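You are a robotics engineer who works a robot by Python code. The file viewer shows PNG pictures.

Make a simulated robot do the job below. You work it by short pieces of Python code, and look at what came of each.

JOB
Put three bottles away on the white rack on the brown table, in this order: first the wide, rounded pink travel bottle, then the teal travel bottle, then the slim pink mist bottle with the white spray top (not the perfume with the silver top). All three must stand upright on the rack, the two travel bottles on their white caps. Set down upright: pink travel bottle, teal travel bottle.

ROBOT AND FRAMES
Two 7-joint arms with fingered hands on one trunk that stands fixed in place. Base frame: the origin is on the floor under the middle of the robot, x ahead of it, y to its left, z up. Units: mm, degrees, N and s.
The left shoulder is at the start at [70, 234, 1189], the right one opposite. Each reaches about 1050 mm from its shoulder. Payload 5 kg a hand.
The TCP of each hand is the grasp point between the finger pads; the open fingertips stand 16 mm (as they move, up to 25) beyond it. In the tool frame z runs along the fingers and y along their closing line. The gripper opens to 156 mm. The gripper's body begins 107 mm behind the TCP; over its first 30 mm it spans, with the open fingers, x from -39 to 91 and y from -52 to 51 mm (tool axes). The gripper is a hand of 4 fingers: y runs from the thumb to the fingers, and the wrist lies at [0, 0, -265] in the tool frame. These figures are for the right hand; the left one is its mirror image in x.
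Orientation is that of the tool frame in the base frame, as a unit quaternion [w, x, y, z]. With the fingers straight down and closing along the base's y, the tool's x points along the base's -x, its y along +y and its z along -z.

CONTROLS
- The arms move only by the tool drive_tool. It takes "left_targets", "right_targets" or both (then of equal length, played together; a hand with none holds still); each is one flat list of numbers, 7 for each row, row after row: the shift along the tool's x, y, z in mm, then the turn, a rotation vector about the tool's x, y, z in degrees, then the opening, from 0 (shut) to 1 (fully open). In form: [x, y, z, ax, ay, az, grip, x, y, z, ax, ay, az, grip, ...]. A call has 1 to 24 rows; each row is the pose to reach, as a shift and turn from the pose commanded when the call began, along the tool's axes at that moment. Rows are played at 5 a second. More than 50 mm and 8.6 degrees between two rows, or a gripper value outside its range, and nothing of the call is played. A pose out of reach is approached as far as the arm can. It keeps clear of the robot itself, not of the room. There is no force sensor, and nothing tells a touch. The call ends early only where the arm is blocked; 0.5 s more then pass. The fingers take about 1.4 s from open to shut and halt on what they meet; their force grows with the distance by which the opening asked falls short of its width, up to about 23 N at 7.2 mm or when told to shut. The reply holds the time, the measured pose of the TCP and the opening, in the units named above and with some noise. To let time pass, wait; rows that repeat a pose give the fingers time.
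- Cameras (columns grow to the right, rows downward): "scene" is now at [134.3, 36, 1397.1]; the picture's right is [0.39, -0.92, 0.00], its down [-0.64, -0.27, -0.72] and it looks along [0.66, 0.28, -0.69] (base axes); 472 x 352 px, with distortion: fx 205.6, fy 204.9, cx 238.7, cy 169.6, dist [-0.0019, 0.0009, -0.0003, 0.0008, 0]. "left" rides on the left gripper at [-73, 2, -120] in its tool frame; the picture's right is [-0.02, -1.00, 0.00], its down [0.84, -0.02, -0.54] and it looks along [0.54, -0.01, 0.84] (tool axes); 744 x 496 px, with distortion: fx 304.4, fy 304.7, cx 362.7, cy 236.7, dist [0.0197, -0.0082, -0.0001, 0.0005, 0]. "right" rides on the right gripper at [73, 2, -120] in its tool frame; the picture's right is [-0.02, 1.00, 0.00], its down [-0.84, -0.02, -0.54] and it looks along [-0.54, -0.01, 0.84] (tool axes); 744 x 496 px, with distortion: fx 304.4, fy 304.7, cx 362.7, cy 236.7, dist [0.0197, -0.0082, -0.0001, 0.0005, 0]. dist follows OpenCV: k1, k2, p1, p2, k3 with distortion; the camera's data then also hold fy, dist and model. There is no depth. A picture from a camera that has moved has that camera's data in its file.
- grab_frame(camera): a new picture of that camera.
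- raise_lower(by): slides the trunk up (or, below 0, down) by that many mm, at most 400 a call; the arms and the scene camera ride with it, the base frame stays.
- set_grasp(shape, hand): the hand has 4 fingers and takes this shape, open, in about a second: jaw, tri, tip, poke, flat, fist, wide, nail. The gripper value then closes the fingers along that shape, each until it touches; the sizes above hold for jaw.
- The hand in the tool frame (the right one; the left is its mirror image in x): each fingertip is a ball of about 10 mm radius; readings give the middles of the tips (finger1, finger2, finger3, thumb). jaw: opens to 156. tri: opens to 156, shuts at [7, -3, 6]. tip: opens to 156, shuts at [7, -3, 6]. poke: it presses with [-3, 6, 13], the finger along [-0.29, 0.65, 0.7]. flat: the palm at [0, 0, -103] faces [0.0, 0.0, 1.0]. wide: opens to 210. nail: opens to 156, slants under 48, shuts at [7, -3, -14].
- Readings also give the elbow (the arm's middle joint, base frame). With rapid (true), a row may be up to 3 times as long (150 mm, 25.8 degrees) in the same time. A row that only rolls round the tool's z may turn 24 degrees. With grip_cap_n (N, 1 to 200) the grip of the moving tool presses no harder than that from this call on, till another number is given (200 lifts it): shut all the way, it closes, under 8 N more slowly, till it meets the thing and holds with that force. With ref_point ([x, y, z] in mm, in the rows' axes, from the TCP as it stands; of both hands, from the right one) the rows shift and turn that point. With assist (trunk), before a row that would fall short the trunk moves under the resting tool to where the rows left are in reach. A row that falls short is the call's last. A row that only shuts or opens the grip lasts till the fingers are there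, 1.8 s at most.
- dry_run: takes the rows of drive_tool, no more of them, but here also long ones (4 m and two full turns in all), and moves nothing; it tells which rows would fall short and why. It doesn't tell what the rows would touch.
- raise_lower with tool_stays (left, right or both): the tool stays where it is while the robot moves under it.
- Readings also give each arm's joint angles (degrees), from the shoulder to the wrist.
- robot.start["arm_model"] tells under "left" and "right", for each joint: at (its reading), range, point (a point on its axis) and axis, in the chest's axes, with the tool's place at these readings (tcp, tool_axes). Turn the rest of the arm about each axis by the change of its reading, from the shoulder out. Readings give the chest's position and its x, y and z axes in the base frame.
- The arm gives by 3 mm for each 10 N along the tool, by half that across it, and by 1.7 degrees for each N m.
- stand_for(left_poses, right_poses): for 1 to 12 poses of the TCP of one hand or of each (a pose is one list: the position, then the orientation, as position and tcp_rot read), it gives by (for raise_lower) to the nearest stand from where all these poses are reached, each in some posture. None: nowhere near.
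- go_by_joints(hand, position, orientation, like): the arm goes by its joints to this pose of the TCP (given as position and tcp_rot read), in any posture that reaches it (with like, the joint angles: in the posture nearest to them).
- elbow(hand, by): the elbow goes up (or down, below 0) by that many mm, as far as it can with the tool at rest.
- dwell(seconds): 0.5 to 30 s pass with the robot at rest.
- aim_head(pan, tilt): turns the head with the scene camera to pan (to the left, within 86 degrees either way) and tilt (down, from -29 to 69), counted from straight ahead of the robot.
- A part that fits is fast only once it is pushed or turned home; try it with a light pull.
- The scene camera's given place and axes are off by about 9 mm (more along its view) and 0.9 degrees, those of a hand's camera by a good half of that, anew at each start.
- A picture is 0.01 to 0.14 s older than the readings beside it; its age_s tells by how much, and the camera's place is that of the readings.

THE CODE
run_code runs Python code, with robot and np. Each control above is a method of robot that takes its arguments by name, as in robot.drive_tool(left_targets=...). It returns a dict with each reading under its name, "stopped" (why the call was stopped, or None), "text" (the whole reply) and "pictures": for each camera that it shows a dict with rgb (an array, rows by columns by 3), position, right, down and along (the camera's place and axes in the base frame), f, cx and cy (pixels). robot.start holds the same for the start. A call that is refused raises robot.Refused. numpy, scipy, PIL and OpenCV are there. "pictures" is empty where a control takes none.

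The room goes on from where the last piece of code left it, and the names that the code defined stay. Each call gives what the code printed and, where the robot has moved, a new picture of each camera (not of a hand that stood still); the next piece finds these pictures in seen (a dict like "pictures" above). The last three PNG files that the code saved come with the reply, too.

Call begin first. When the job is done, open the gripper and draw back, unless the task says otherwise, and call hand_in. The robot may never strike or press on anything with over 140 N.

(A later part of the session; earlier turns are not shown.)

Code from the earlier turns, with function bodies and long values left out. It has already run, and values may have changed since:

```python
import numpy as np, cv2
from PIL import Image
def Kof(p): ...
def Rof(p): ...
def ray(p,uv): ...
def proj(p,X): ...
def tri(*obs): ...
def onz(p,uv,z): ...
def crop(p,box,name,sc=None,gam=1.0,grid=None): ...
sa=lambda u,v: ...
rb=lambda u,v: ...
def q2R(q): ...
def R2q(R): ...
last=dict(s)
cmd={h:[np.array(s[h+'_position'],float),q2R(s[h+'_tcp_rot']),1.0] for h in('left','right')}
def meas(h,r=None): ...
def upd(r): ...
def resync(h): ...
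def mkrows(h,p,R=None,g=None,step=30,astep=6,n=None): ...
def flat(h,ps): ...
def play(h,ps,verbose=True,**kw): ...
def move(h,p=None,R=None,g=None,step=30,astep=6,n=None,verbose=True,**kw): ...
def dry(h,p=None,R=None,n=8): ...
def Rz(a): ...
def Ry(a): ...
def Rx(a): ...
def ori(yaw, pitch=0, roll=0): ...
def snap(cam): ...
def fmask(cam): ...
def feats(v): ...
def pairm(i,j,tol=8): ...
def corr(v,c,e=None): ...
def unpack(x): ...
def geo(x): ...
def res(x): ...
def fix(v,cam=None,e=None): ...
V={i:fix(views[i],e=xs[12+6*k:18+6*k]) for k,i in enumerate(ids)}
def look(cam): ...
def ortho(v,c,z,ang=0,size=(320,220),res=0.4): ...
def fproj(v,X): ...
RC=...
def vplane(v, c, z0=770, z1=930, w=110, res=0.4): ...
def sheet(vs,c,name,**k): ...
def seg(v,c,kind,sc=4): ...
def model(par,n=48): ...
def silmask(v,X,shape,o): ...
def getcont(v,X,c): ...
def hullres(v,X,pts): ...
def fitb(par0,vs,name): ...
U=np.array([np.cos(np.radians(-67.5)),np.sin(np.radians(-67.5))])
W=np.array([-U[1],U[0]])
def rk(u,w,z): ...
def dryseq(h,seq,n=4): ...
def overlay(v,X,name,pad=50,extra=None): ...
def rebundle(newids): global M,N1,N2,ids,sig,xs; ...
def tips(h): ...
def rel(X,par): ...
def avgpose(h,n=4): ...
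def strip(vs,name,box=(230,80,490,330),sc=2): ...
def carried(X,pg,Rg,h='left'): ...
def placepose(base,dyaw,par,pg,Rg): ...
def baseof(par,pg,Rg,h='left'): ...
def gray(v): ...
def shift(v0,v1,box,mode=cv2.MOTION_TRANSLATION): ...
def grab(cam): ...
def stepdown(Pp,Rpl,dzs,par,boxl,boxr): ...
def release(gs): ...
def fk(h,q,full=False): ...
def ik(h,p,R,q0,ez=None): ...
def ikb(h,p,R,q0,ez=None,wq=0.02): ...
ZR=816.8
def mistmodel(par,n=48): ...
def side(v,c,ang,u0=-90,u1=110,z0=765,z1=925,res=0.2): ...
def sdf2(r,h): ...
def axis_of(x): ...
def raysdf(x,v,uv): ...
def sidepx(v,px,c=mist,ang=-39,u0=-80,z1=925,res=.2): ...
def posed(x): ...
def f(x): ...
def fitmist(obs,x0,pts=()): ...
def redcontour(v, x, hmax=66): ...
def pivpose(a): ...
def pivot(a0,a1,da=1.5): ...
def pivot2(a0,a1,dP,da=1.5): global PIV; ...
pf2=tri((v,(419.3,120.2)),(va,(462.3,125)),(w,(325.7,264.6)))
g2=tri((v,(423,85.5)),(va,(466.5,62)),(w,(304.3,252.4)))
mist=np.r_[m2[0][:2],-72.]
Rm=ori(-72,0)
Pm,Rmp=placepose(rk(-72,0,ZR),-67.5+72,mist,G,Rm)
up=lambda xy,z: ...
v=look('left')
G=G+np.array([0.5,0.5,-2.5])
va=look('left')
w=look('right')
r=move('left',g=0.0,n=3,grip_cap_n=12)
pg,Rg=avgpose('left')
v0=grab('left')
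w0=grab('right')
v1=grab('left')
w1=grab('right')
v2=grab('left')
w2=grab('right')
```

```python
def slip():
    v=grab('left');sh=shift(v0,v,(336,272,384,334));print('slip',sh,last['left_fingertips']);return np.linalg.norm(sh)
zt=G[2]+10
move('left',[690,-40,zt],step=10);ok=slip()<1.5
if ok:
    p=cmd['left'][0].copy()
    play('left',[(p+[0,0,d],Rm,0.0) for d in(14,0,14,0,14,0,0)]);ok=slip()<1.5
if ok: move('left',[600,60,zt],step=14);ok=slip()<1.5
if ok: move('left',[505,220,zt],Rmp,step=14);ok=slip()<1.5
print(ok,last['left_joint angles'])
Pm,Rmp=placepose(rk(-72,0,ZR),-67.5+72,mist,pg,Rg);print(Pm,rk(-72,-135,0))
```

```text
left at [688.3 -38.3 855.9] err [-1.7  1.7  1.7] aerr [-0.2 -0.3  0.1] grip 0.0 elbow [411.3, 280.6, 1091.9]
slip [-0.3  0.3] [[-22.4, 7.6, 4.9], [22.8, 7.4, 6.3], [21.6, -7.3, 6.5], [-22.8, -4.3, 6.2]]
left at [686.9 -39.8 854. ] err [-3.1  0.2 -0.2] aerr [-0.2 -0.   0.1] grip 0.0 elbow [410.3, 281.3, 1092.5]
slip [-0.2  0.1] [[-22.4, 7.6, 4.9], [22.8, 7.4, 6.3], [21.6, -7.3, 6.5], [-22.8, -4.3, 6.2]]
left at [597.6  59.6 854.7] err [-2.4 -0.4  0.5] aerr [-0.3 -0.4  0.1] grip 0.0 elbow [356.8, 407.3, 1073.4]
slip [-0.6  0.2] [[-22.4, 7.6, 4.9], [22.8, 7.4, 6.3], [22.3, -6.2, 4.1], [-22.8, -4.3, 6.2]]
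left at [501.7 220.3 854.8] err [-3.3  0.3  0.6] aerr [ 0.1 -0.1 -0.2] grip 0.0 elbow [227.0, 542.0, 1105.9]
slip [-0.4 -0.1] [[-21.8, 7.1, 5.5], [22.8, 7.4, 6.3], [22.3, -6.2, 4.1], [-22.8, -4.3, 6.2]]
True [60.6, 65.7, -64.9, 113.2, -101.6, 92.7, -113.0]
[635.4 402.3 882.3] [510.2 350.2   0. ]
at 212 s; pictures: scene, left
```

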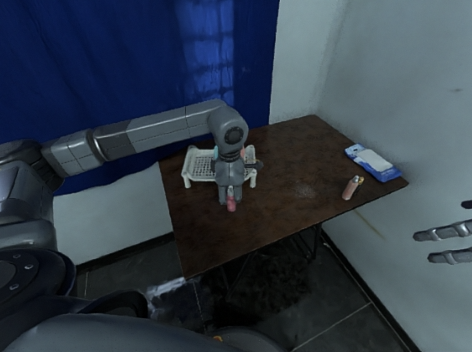

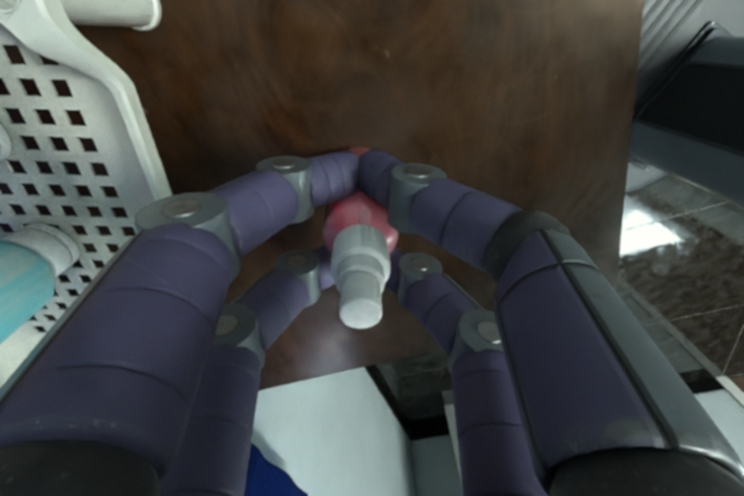

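```python
zt=Pm[2]+58
move('left',[505,220,zt],Rmp,step=12);slip()
move('left',up(rk(-72,-135,0),zt),step=14);slip()
move('left',up(Pm,zt),step=12);slip()
move('right',[520,-80,1040],ori(55,25))
move('right',[510,130,985],ori(58,28))
v=look('left');w=look('right');print(last['left_joint angles'])
overlay(w,carried(mistmodel(mist),pg,Rg),'b.png',extra=rk(-72,0,ZR),pad=90);
```

```text
left at [503.  221.9 941.8] err [-2.   1.9  1.5] aerr [ 0.3  0.1 -0.2] grip 0.0 elbow [236.7, 541.5, 1125.2]
slip [-0.2 -0.6] [[-21.8, 7.1, 5.5], [22.8, 7.4, 6.3], [22.3, -6.2, 4.1], [-22.8, -4.3, 6.2]]
left at [508.9 351.3 941.1] err [-1.3  1.1  0.8] aerr [-0.2 -0.  -0.2] grip 0.0 elbow [150.2, 575.7, 1156.3]
slip [ 0.6 -0.8] [[-21.8, 7.1, 5.5], [22.8, 7.4, 6.3], [22.3, -6.2, 4.1], [-22.8, -4.3, 6.2]]
left at [634.2 403.2 940.6] err [-1.2  0.9  0.3] aerr [-0.3  0.  -0.2] grip 0.0 elbow [236.0, 540.6, 1132.0]
slip [ 1.1 -0.2] [[-21.8, 7.1, 5.5], [22.8, 7.4, 6.3], [22.3, -6.2, 4.1], [-22.8, -4.3, 6.2]]
right at [ 520.1  -78.8 1040.4] err [0.1 1.2 0.4] aerr [-0.  -0.1 -0.3] grip 155.5 elbow [243.3, -538.4, 1195.4]
right at [512.1 130.4 985.1] err [2.1 0.4 0.1] aerr [-0.3 -0.1 -0.3] grip 155.5 elbow [379.8, -401.0, 1179.3]
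view 140 left
view 141 right
[70.4, 65.3, -60.5, 82.6, -99.5, 100.1, -143.3]
at 223 s; pictures: scene, right, left, b.png
```

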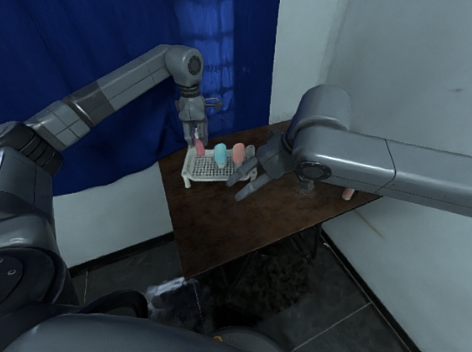

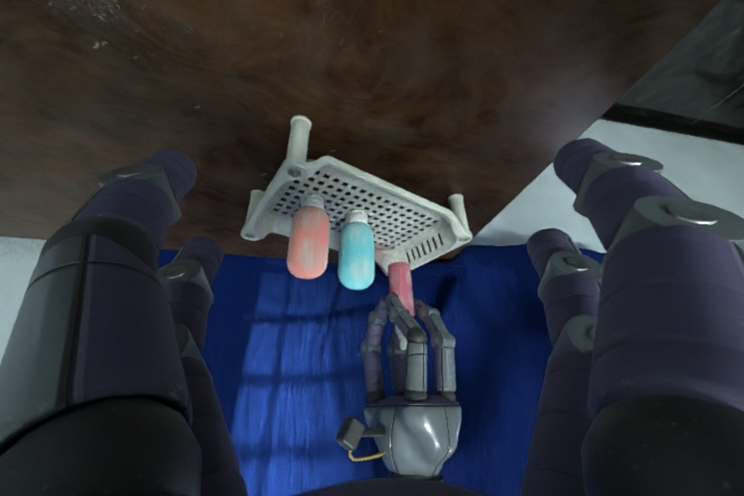

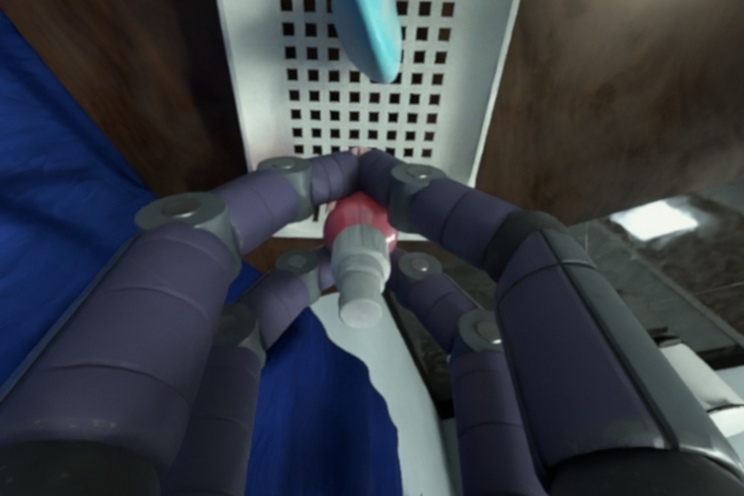

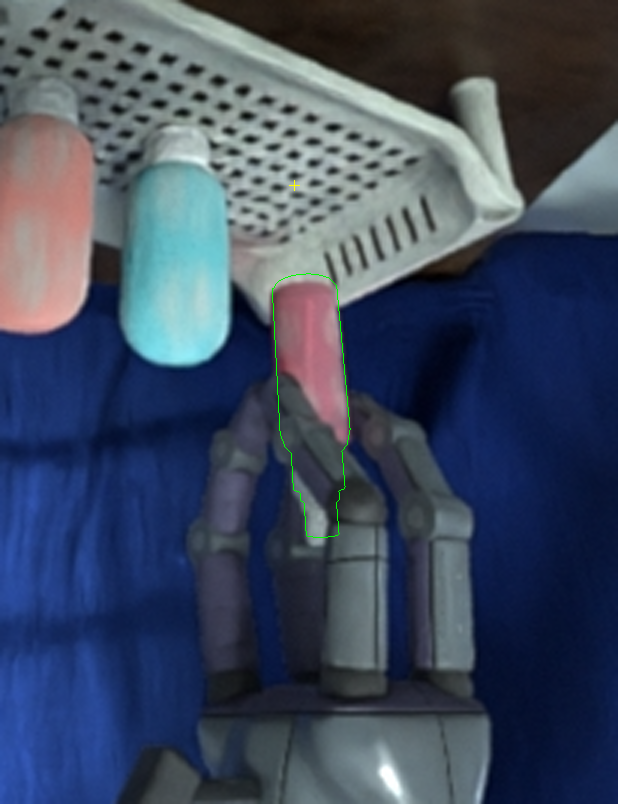

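```python
move('left',Pm+[0,0,7],Rmp,step=7)
print(baseof(mist,pg,Rg),rk(-72,0,ZR))
vref=grab('left');wref=grab('right')
q=fproj(wref,np.array([rk(-72,0,ZR+7+18)]))[0].astype(int);boxr=(q[0]-12,q[1]-14,q[0]+12,q[1]+16)
v,w=stepdown(Pm,Rmp,[3,1.5,0,-1,-2],mist,(338,272,382,330),boxr)
overlay(w,carried(mistmodel(mist),pg,Rg),'b.png',extra=rk(-72,0,ZR),pad=55);
```

```text
left at [634.1 402.6 889.7] err [-1.3  0.3  0.4] aerr [-0.1 -0.1 -0.2] grip 0.0 elbow [232.7, 540.6, 1123.6]
(array([633.7, 402.1, 824.2]), array([-0.1,  0.1])) [634.9 401.9 816.8]
3 base [634.1 401.9 820.6] tilt [0. 0.] inhand [0.01, 0.76] side [-0.28, -0.56] grip 0.0
1.5 base [634.1 402.2 818.7] tilt [-0.1  0.1] inhand [0.0, 0.96] side [-0.16, -0.74] grip 0.0
0 base [634.1 402.9 817.8] tilt [-0.1  0.1] inhand [0.07, 0.98] side [-0.26, -0.54] grip 0.0
-1 base [634.6 402.6 816. ] tilt [-0.2  0.1] inhand [0.03, 0.85] side [-0.29, -0.56] grip 0.0
-2 base [634.6 402.9 815.5] tilt [-0.1  0.1] inhand [0.0, 0.87] side [-0.11, -0.65] grip 0.0
at 228 s; pictures: scene, left, b.png
```

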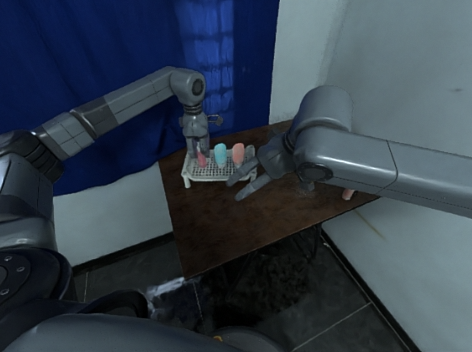

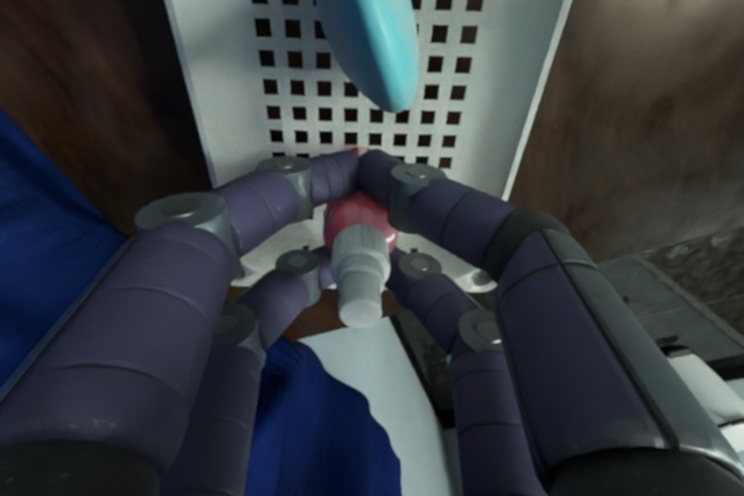

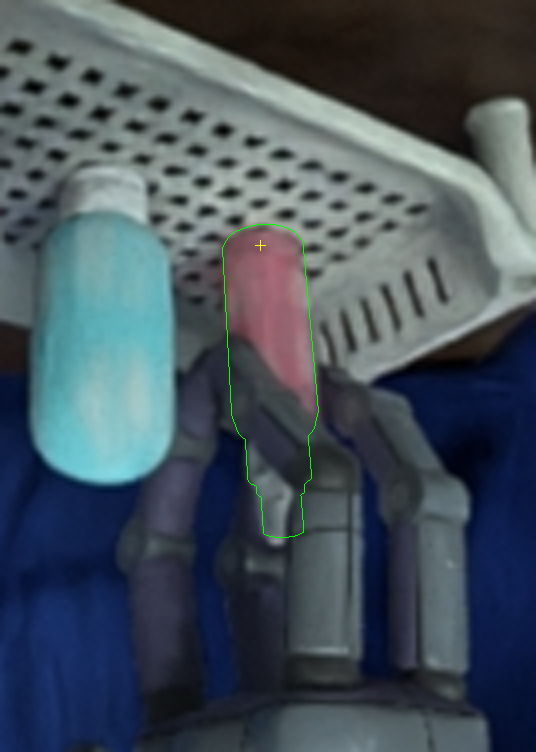

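```python
wa=w
v,w=stepdown(Pm,Rmp,[-3,-4],mist,(338,272,382,330),boxr)
print('hand in side view',shift(wa,w,(385,300,450,380)),'rack',shift(wa,w,(260,140,400,215)))
strip([wa,w],'a.png',box=(365,205,435,290),sc=9)
```

```text
-3 base [634.3 400.6 815.5] tilt [-0.2  0.1] inhand [-1.14, 0.48] side [-0.53, -0.83] grip 0.0
-4 base [634.5 400.5 815.3] tilt [-0.2  0.1] inhand [-1.84, -3.05] side [-0.56, -0.65] grip 0.0
hand in side view [-0.5 -1.3] rack [-0. -0.]
at 230 s; pictures: scene, a.png
```

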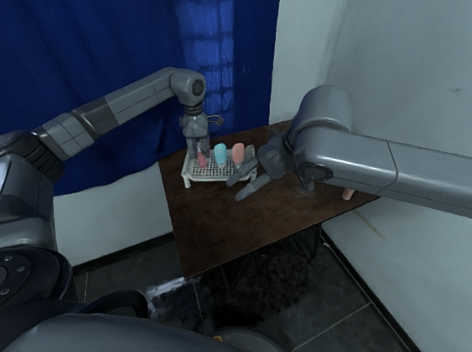

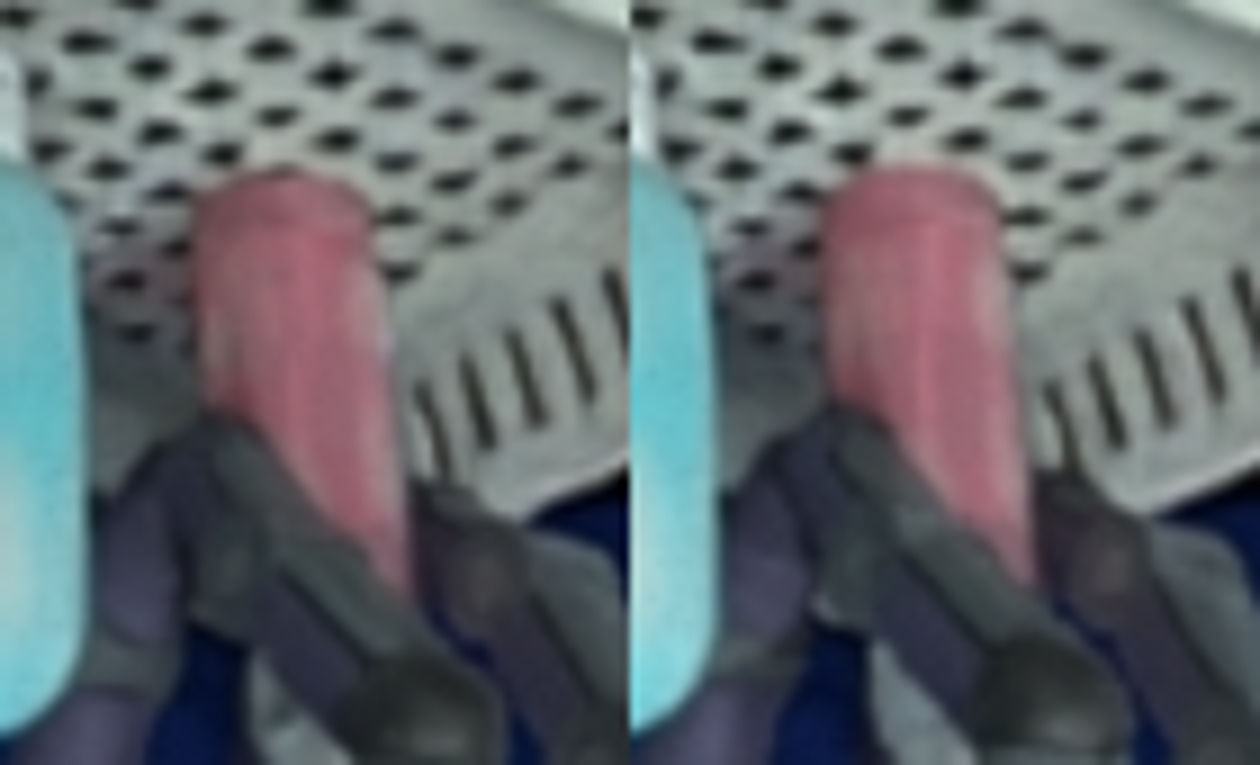

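```python
move('left',Pm+[0,0,-2],Rmp,n=1)
release([0.025,0.05,0.075,0.1,0.125,0.15,0.18])
v=look('left');w=look('right');print(last['left_fingertips'])
crop(w,(290,170,480,340),'b.png',sc=5)
```

```text
left at [634.7 401.2 881. ] err [-0.7 -1.1  0.7] aerr [-0.   0.  -0.2] grip 0.0 elbow [231.9, 540.5, 1120.7]
left at [635.  401.8 880.4] err [-0.4 -0.5  0.1] aerr [-0.1 -0.1 -0.2] grip 31.8 elbow [231.9, 540.5, 1120.7]
view 158 left
view 159 right
[[-22.7, 20.8, 5.9], [21.6, 20.9, 5.1], [21.2, -25.4, 6.4], [-22.4, -26.4, 5.8]]
at 232 s; pictures: scene, left, b.png
```

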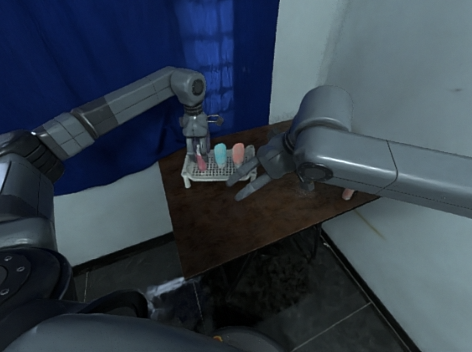

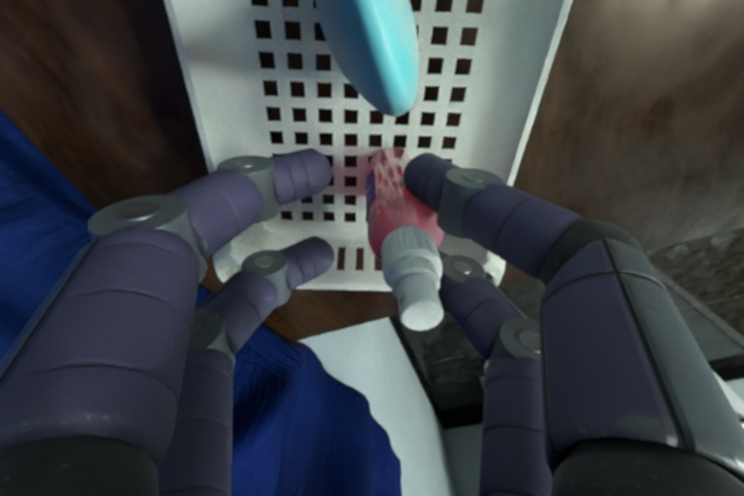

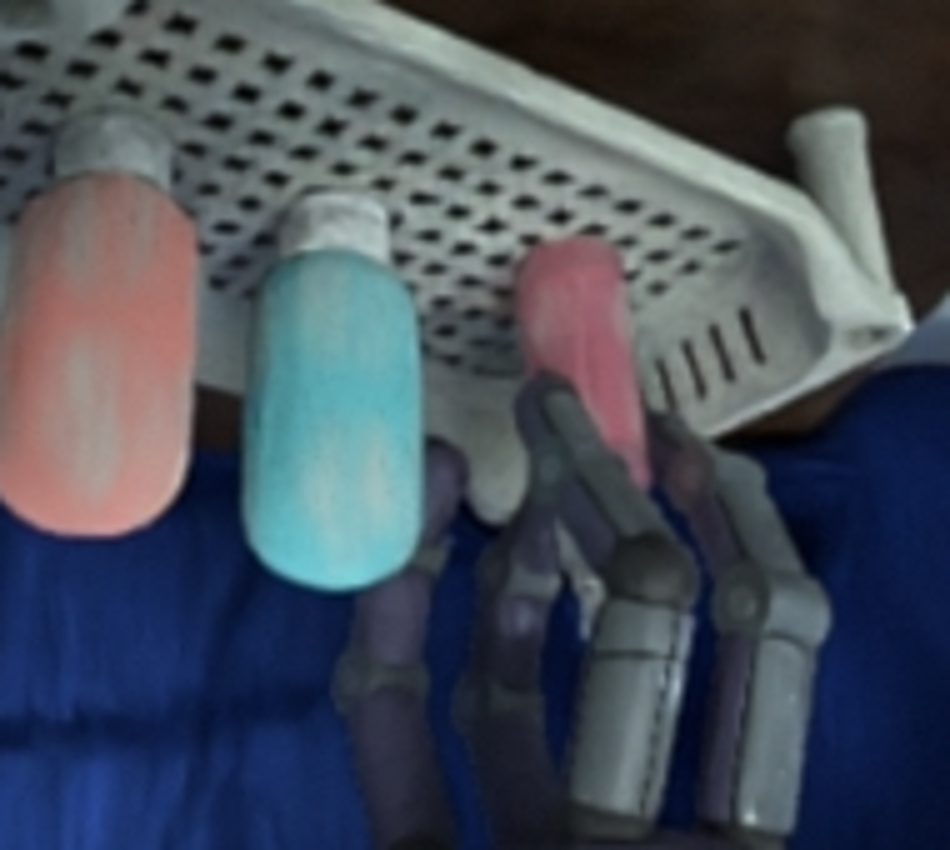

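```python
vs=v;ws=w
def headpos(v,uv,z): return onz(v,uv,z)
print('top now',headpos(v,(422,316),ZR+117)[:2],'uw',(headpos(v,(422,316),ZR+117)[:2]-RC)@np.c_[U,W])
p0=cmd['left'][0].copy();yl=Rmp[:,1]
move('left',p0+[0,0,-7]-3*yl,step=1.2)
v=look('left');w=look('right');print(last['left_fingertips'])
print(shift(vs,v,(392,270,448,335)))
strip([vs,v],'a.png',box=(290,110,500,345),sc=3);strip([ws,w],'b.png',box=(365,200,455,310),sc=7)
```

```text
top now [616.1 394.1] uw [-72.  -20.3]
left at [631.4 401.2 874.2] err [-1.2  0.1  0.9] aerr [-0.1 -0.1 -0.2] grip 27.3 elbow [230.3, 543.8, 1120.7]
view 160 left
view 161 right
[[-22.0, 22.7, 6.0], [22.3, 23.8, 7.4], [23.1, -22.5, 6.9], [-22.5, -23.4, 5.9]]
[nan nan]
at 234 s; pictures: scene, left, a.png, b.png
```

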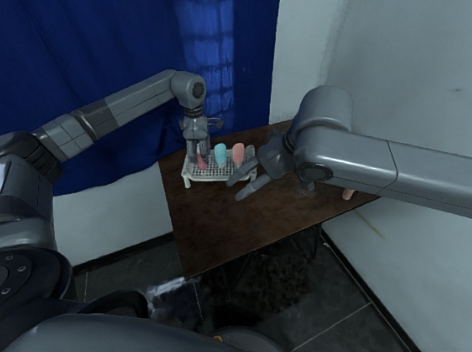

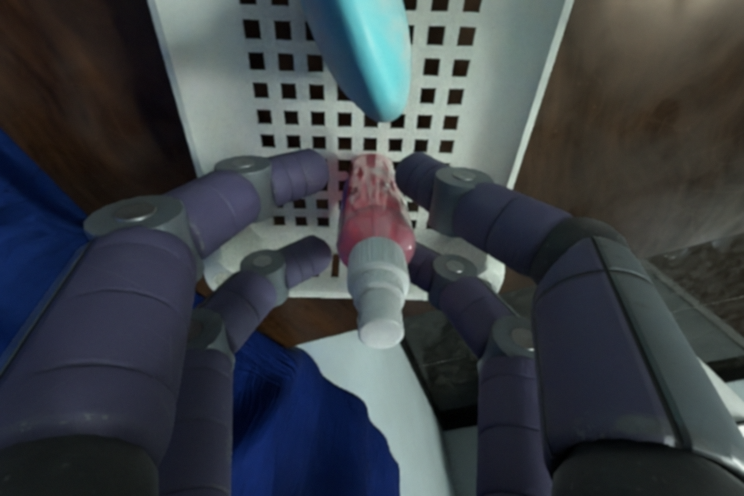

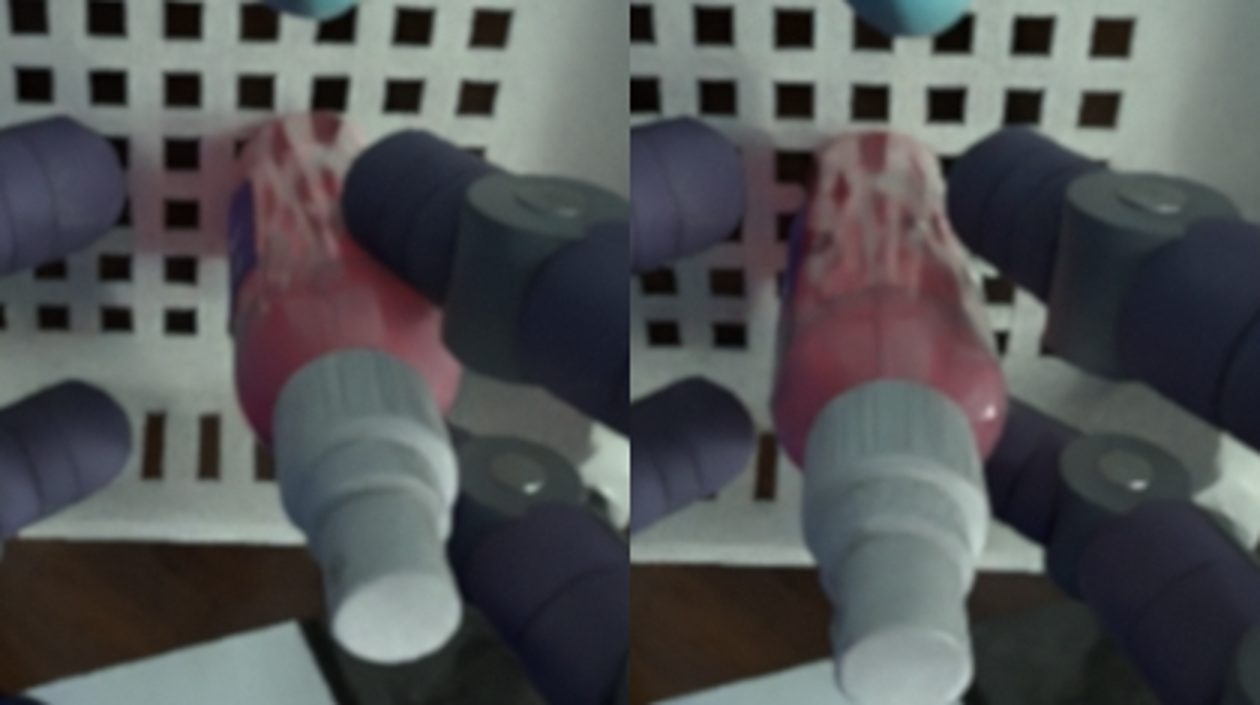

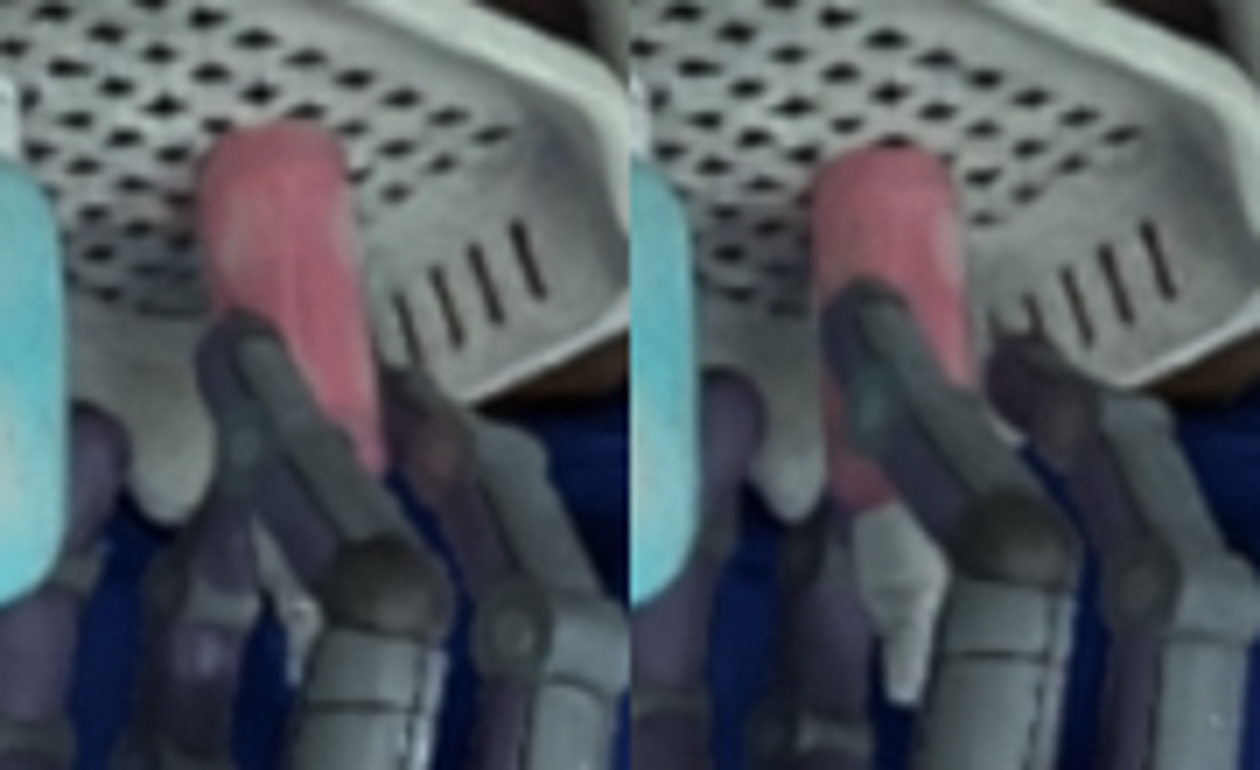

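```python
t0=onz(v,(381,333),ZR+117);print('top uw',(t0[:2]-RC)@np.c_[U,W])
p0=cmd['left'][0].copy();vs=v;ws=w
move('left',p0-6*yl,g=0.27,n=5)
v=look('left');w=look('right');print(last['left_fingertips'])
strip([vs,v],'a.png',box=(270,110,480,365),sc=3);strip([ws,w],'b.png',box=(365,200,455,310),sc=7)
```

```text
top uw [-72.1 -11.2]
left at [625.3 399.1 874.1] err [-1.8  0.3  0.8] aerr [-0.1 -0.1 -0.2] grip 41.0 elbow [226.3, 544.1, 1122.4]
view 162 left
view 163 right
[[-21.6, 31.4, 7.0], [22.0, 31.3, 6.9], [22.3, -29.5, 6.7], [-21.9, -29.5, 5.9]]
at 235 s; pictures: scene, left, a.png, b.png
```

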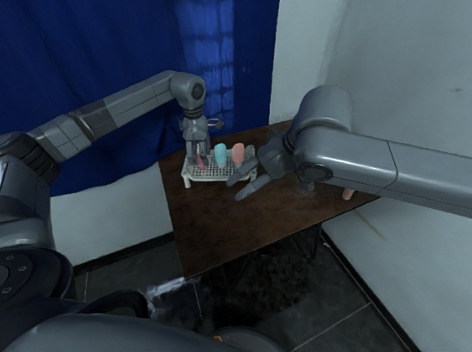

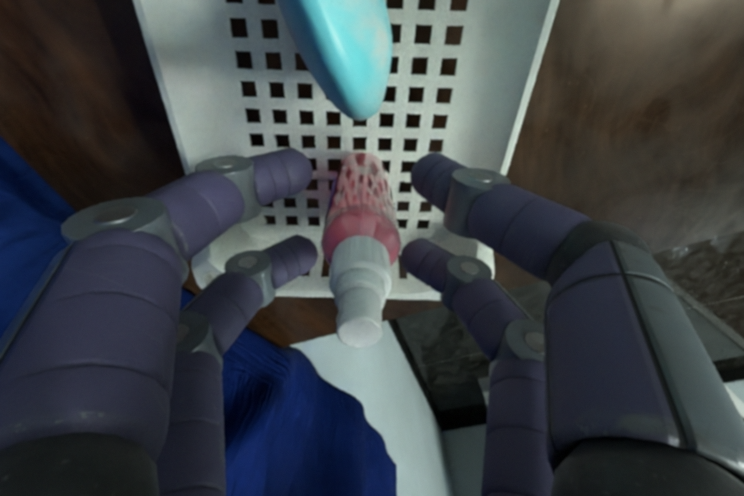

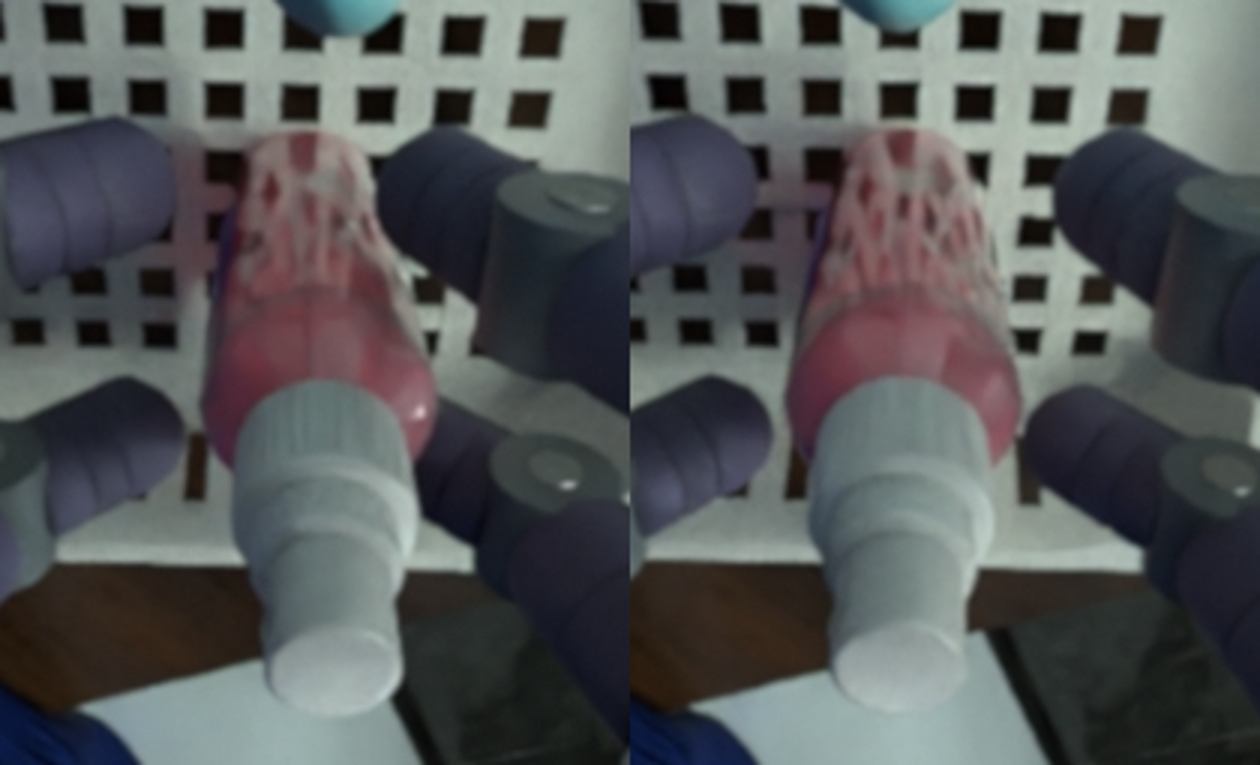

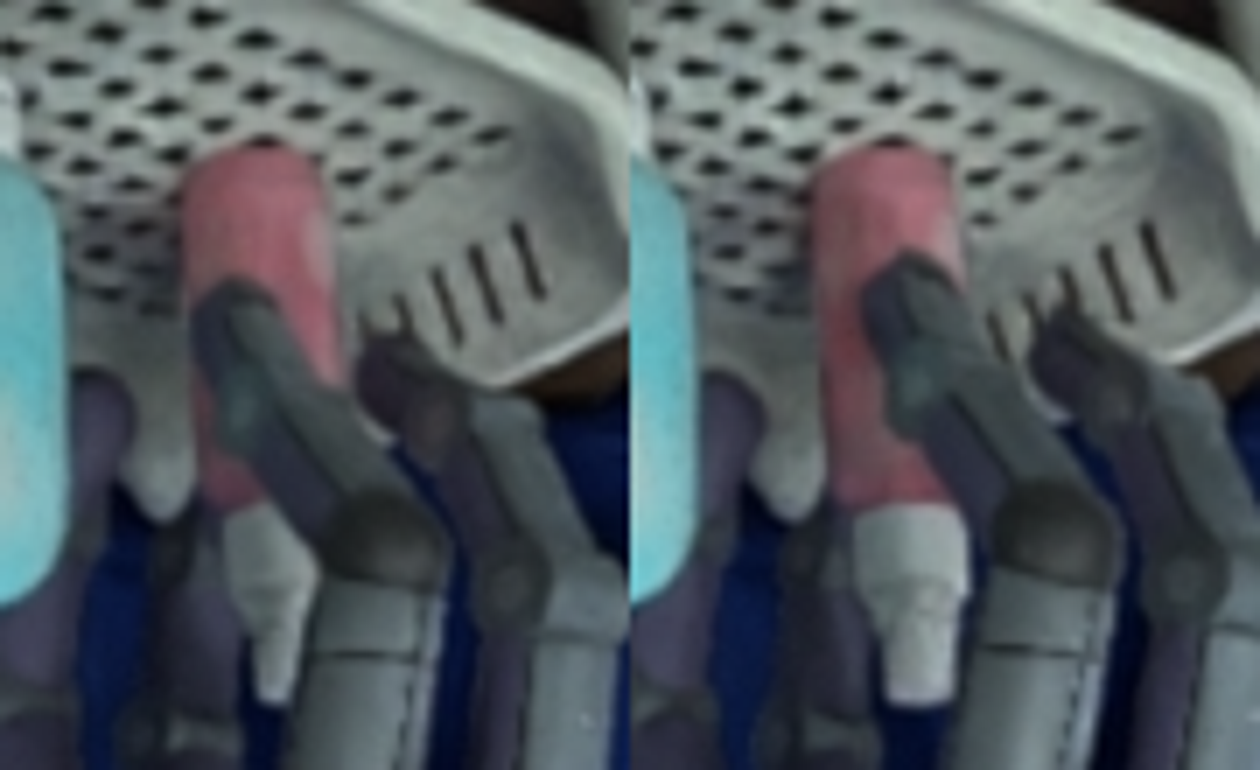

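```python
p0=cmd['left'][0].copy()
move('left',p0+[0,0,60],step=8)
move('left',p0+[0,0,140],step=15)
move('left',[470,440,1080],ori(-50,10),g=1.0,step=25)
upd(robot.dwell(seconds=2))
w=look('right');sc_=snap('scene')
im=w['rgb'][110:330,220:500][::-1,::-1]
Image.fromarray(im).resize((1120,880),Image.BICUBIC).save('a.png')
crop(sc_,(160,115,430,230),'b.png',sc=5)
```

```text
left at [625.8 401.1 932.2] err [-1.3  2.3 -1.1] aerr [-0.1 -0.2 -0.2] grip 41.4 elbow [231.0, 544.7, 1133.3]
left at [ 626.2  398.9 1014.1] err [-0.9  0.1  0.8] aerr [-0.1 -0.2 -0.2] grip 41.4 elbow [243.1, 541.0, 1151.4]
left at [ 467.8  439.7 1080.3] err [-2.2 -0.3  0.3] aerr [ 0.2 -0.2  0.3] grip 138.7 elbow [50.6, 584.1, 1210.6]
view 164 right
at 243 s; pictures: scene, left, a.png, b.png
```

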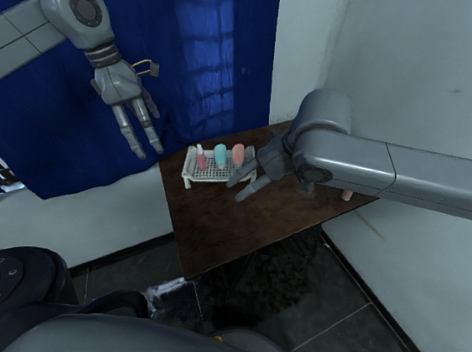

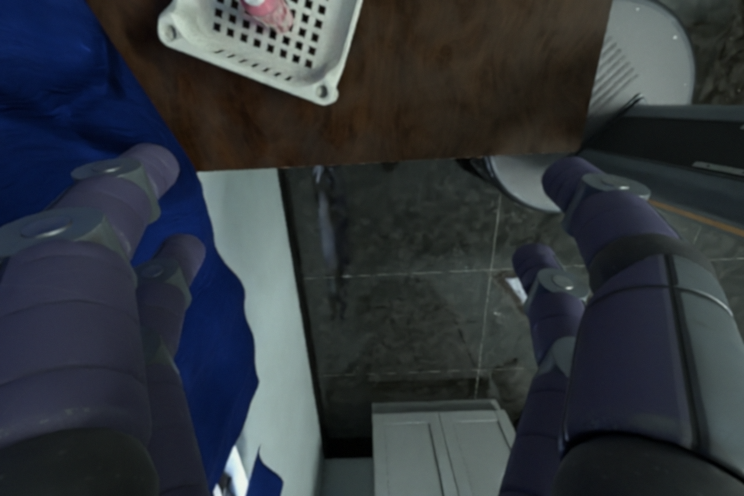

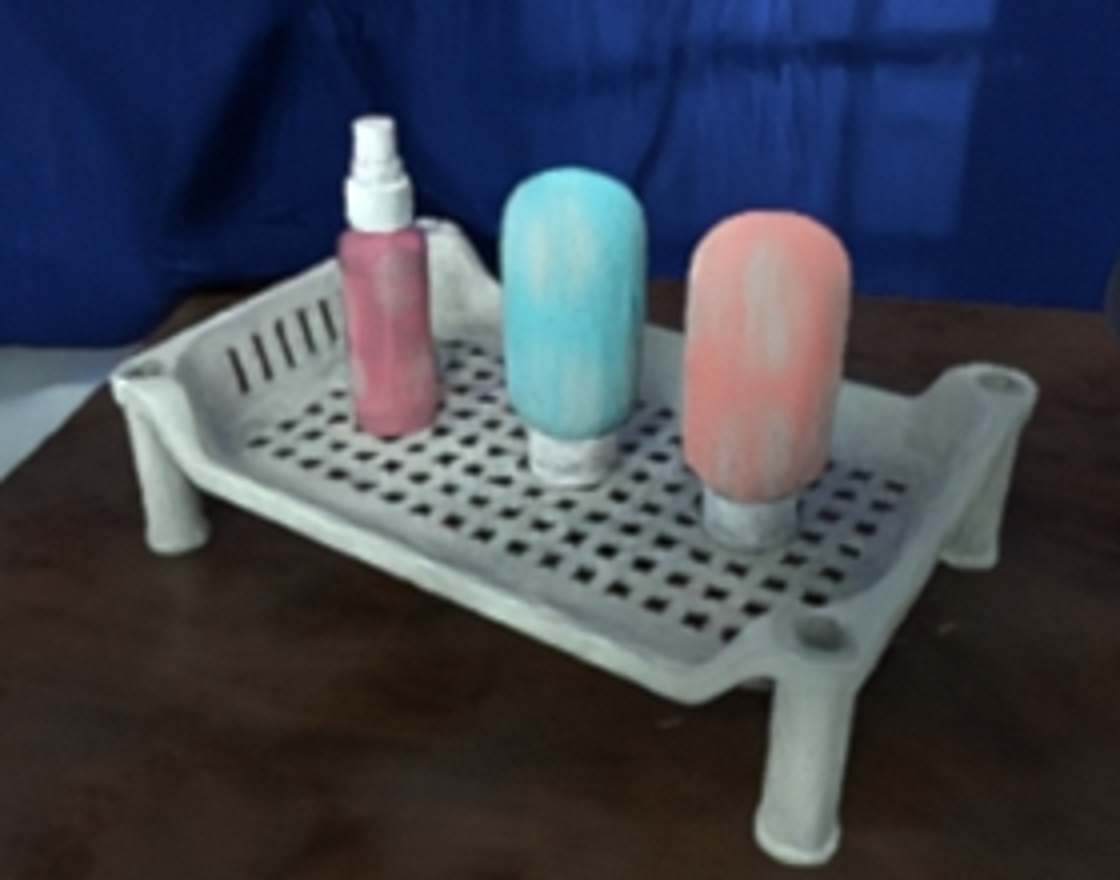

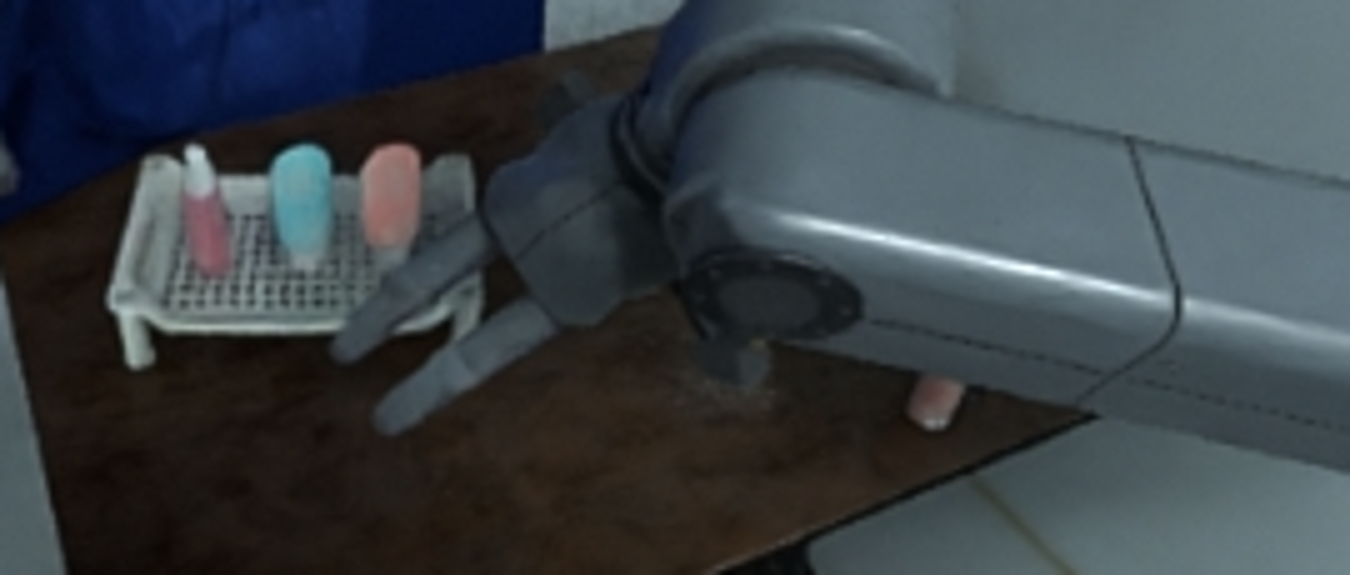

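```python
wr=w
move('right',[540,-20,1070],ori(55,18))
move('right',[720,-200,1020],ori(55,10));n10=look('right')
move('right',[740,-170,1040],ori(20));n5=look('right')
def pair(a,b,box,name,sc):
    ims=[(255*(x['rgb'][box[1]:box[3],box[0]:box[2]]/255.)**.65).astype(np.uint8)[::-1,::-1] for x in(a,b)]
    im=np.hstack(ims);Image.fromarray(im).resize((im.shape[1]*sc,im.shape[0]*sc),Image.BICUBIC).save(name)
pair(V[10],n10,(345,75,455,175),'a.png',7);pair(V[5],n5,(345,55,445,145),'b.png',7)
c_old=[np.array([701.9,-138.2]),np.array([733.3,-169.8])];c_new=[pf2[0][:2],g2[0][:2]]
ims=[vplane(vv,c,z0=765,z1=905,w=50,res=.15) for k in(0,1) for vv,c in((V[86],c_old[k]),(V[123],c_new[k]))]
Image.fromarray(np.hstack([(255*(i/255.)**.7).astype(np.uint8) for i in ims])).save('c.png')
```

```text
right at [ 541.8  -18.3 1070.8] err [1.8 1.7 0.8] aerr [ 0.2  0.1 -0.2] grip 155.5 elbow [328.7, -472.9, 1213.4]
right at [ 719.5 -200.  1021.6] err [-0.5  0.   1.6] aerr [ 0.3  0.1 -0.4] grip 155.5 elbow [331.8, -466.3, 1198.2]
view 166 right
right at [ 740.4 -169.7 1041.3] err [0.4 0.3 1.3] aerr [-0.   0.1 -0.5] grip 155.5 elbow [381.6, -397.7, 1226.0]
view 167 right
at 249 s; pictures: scene, right, a.png, b.png, c.png
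```

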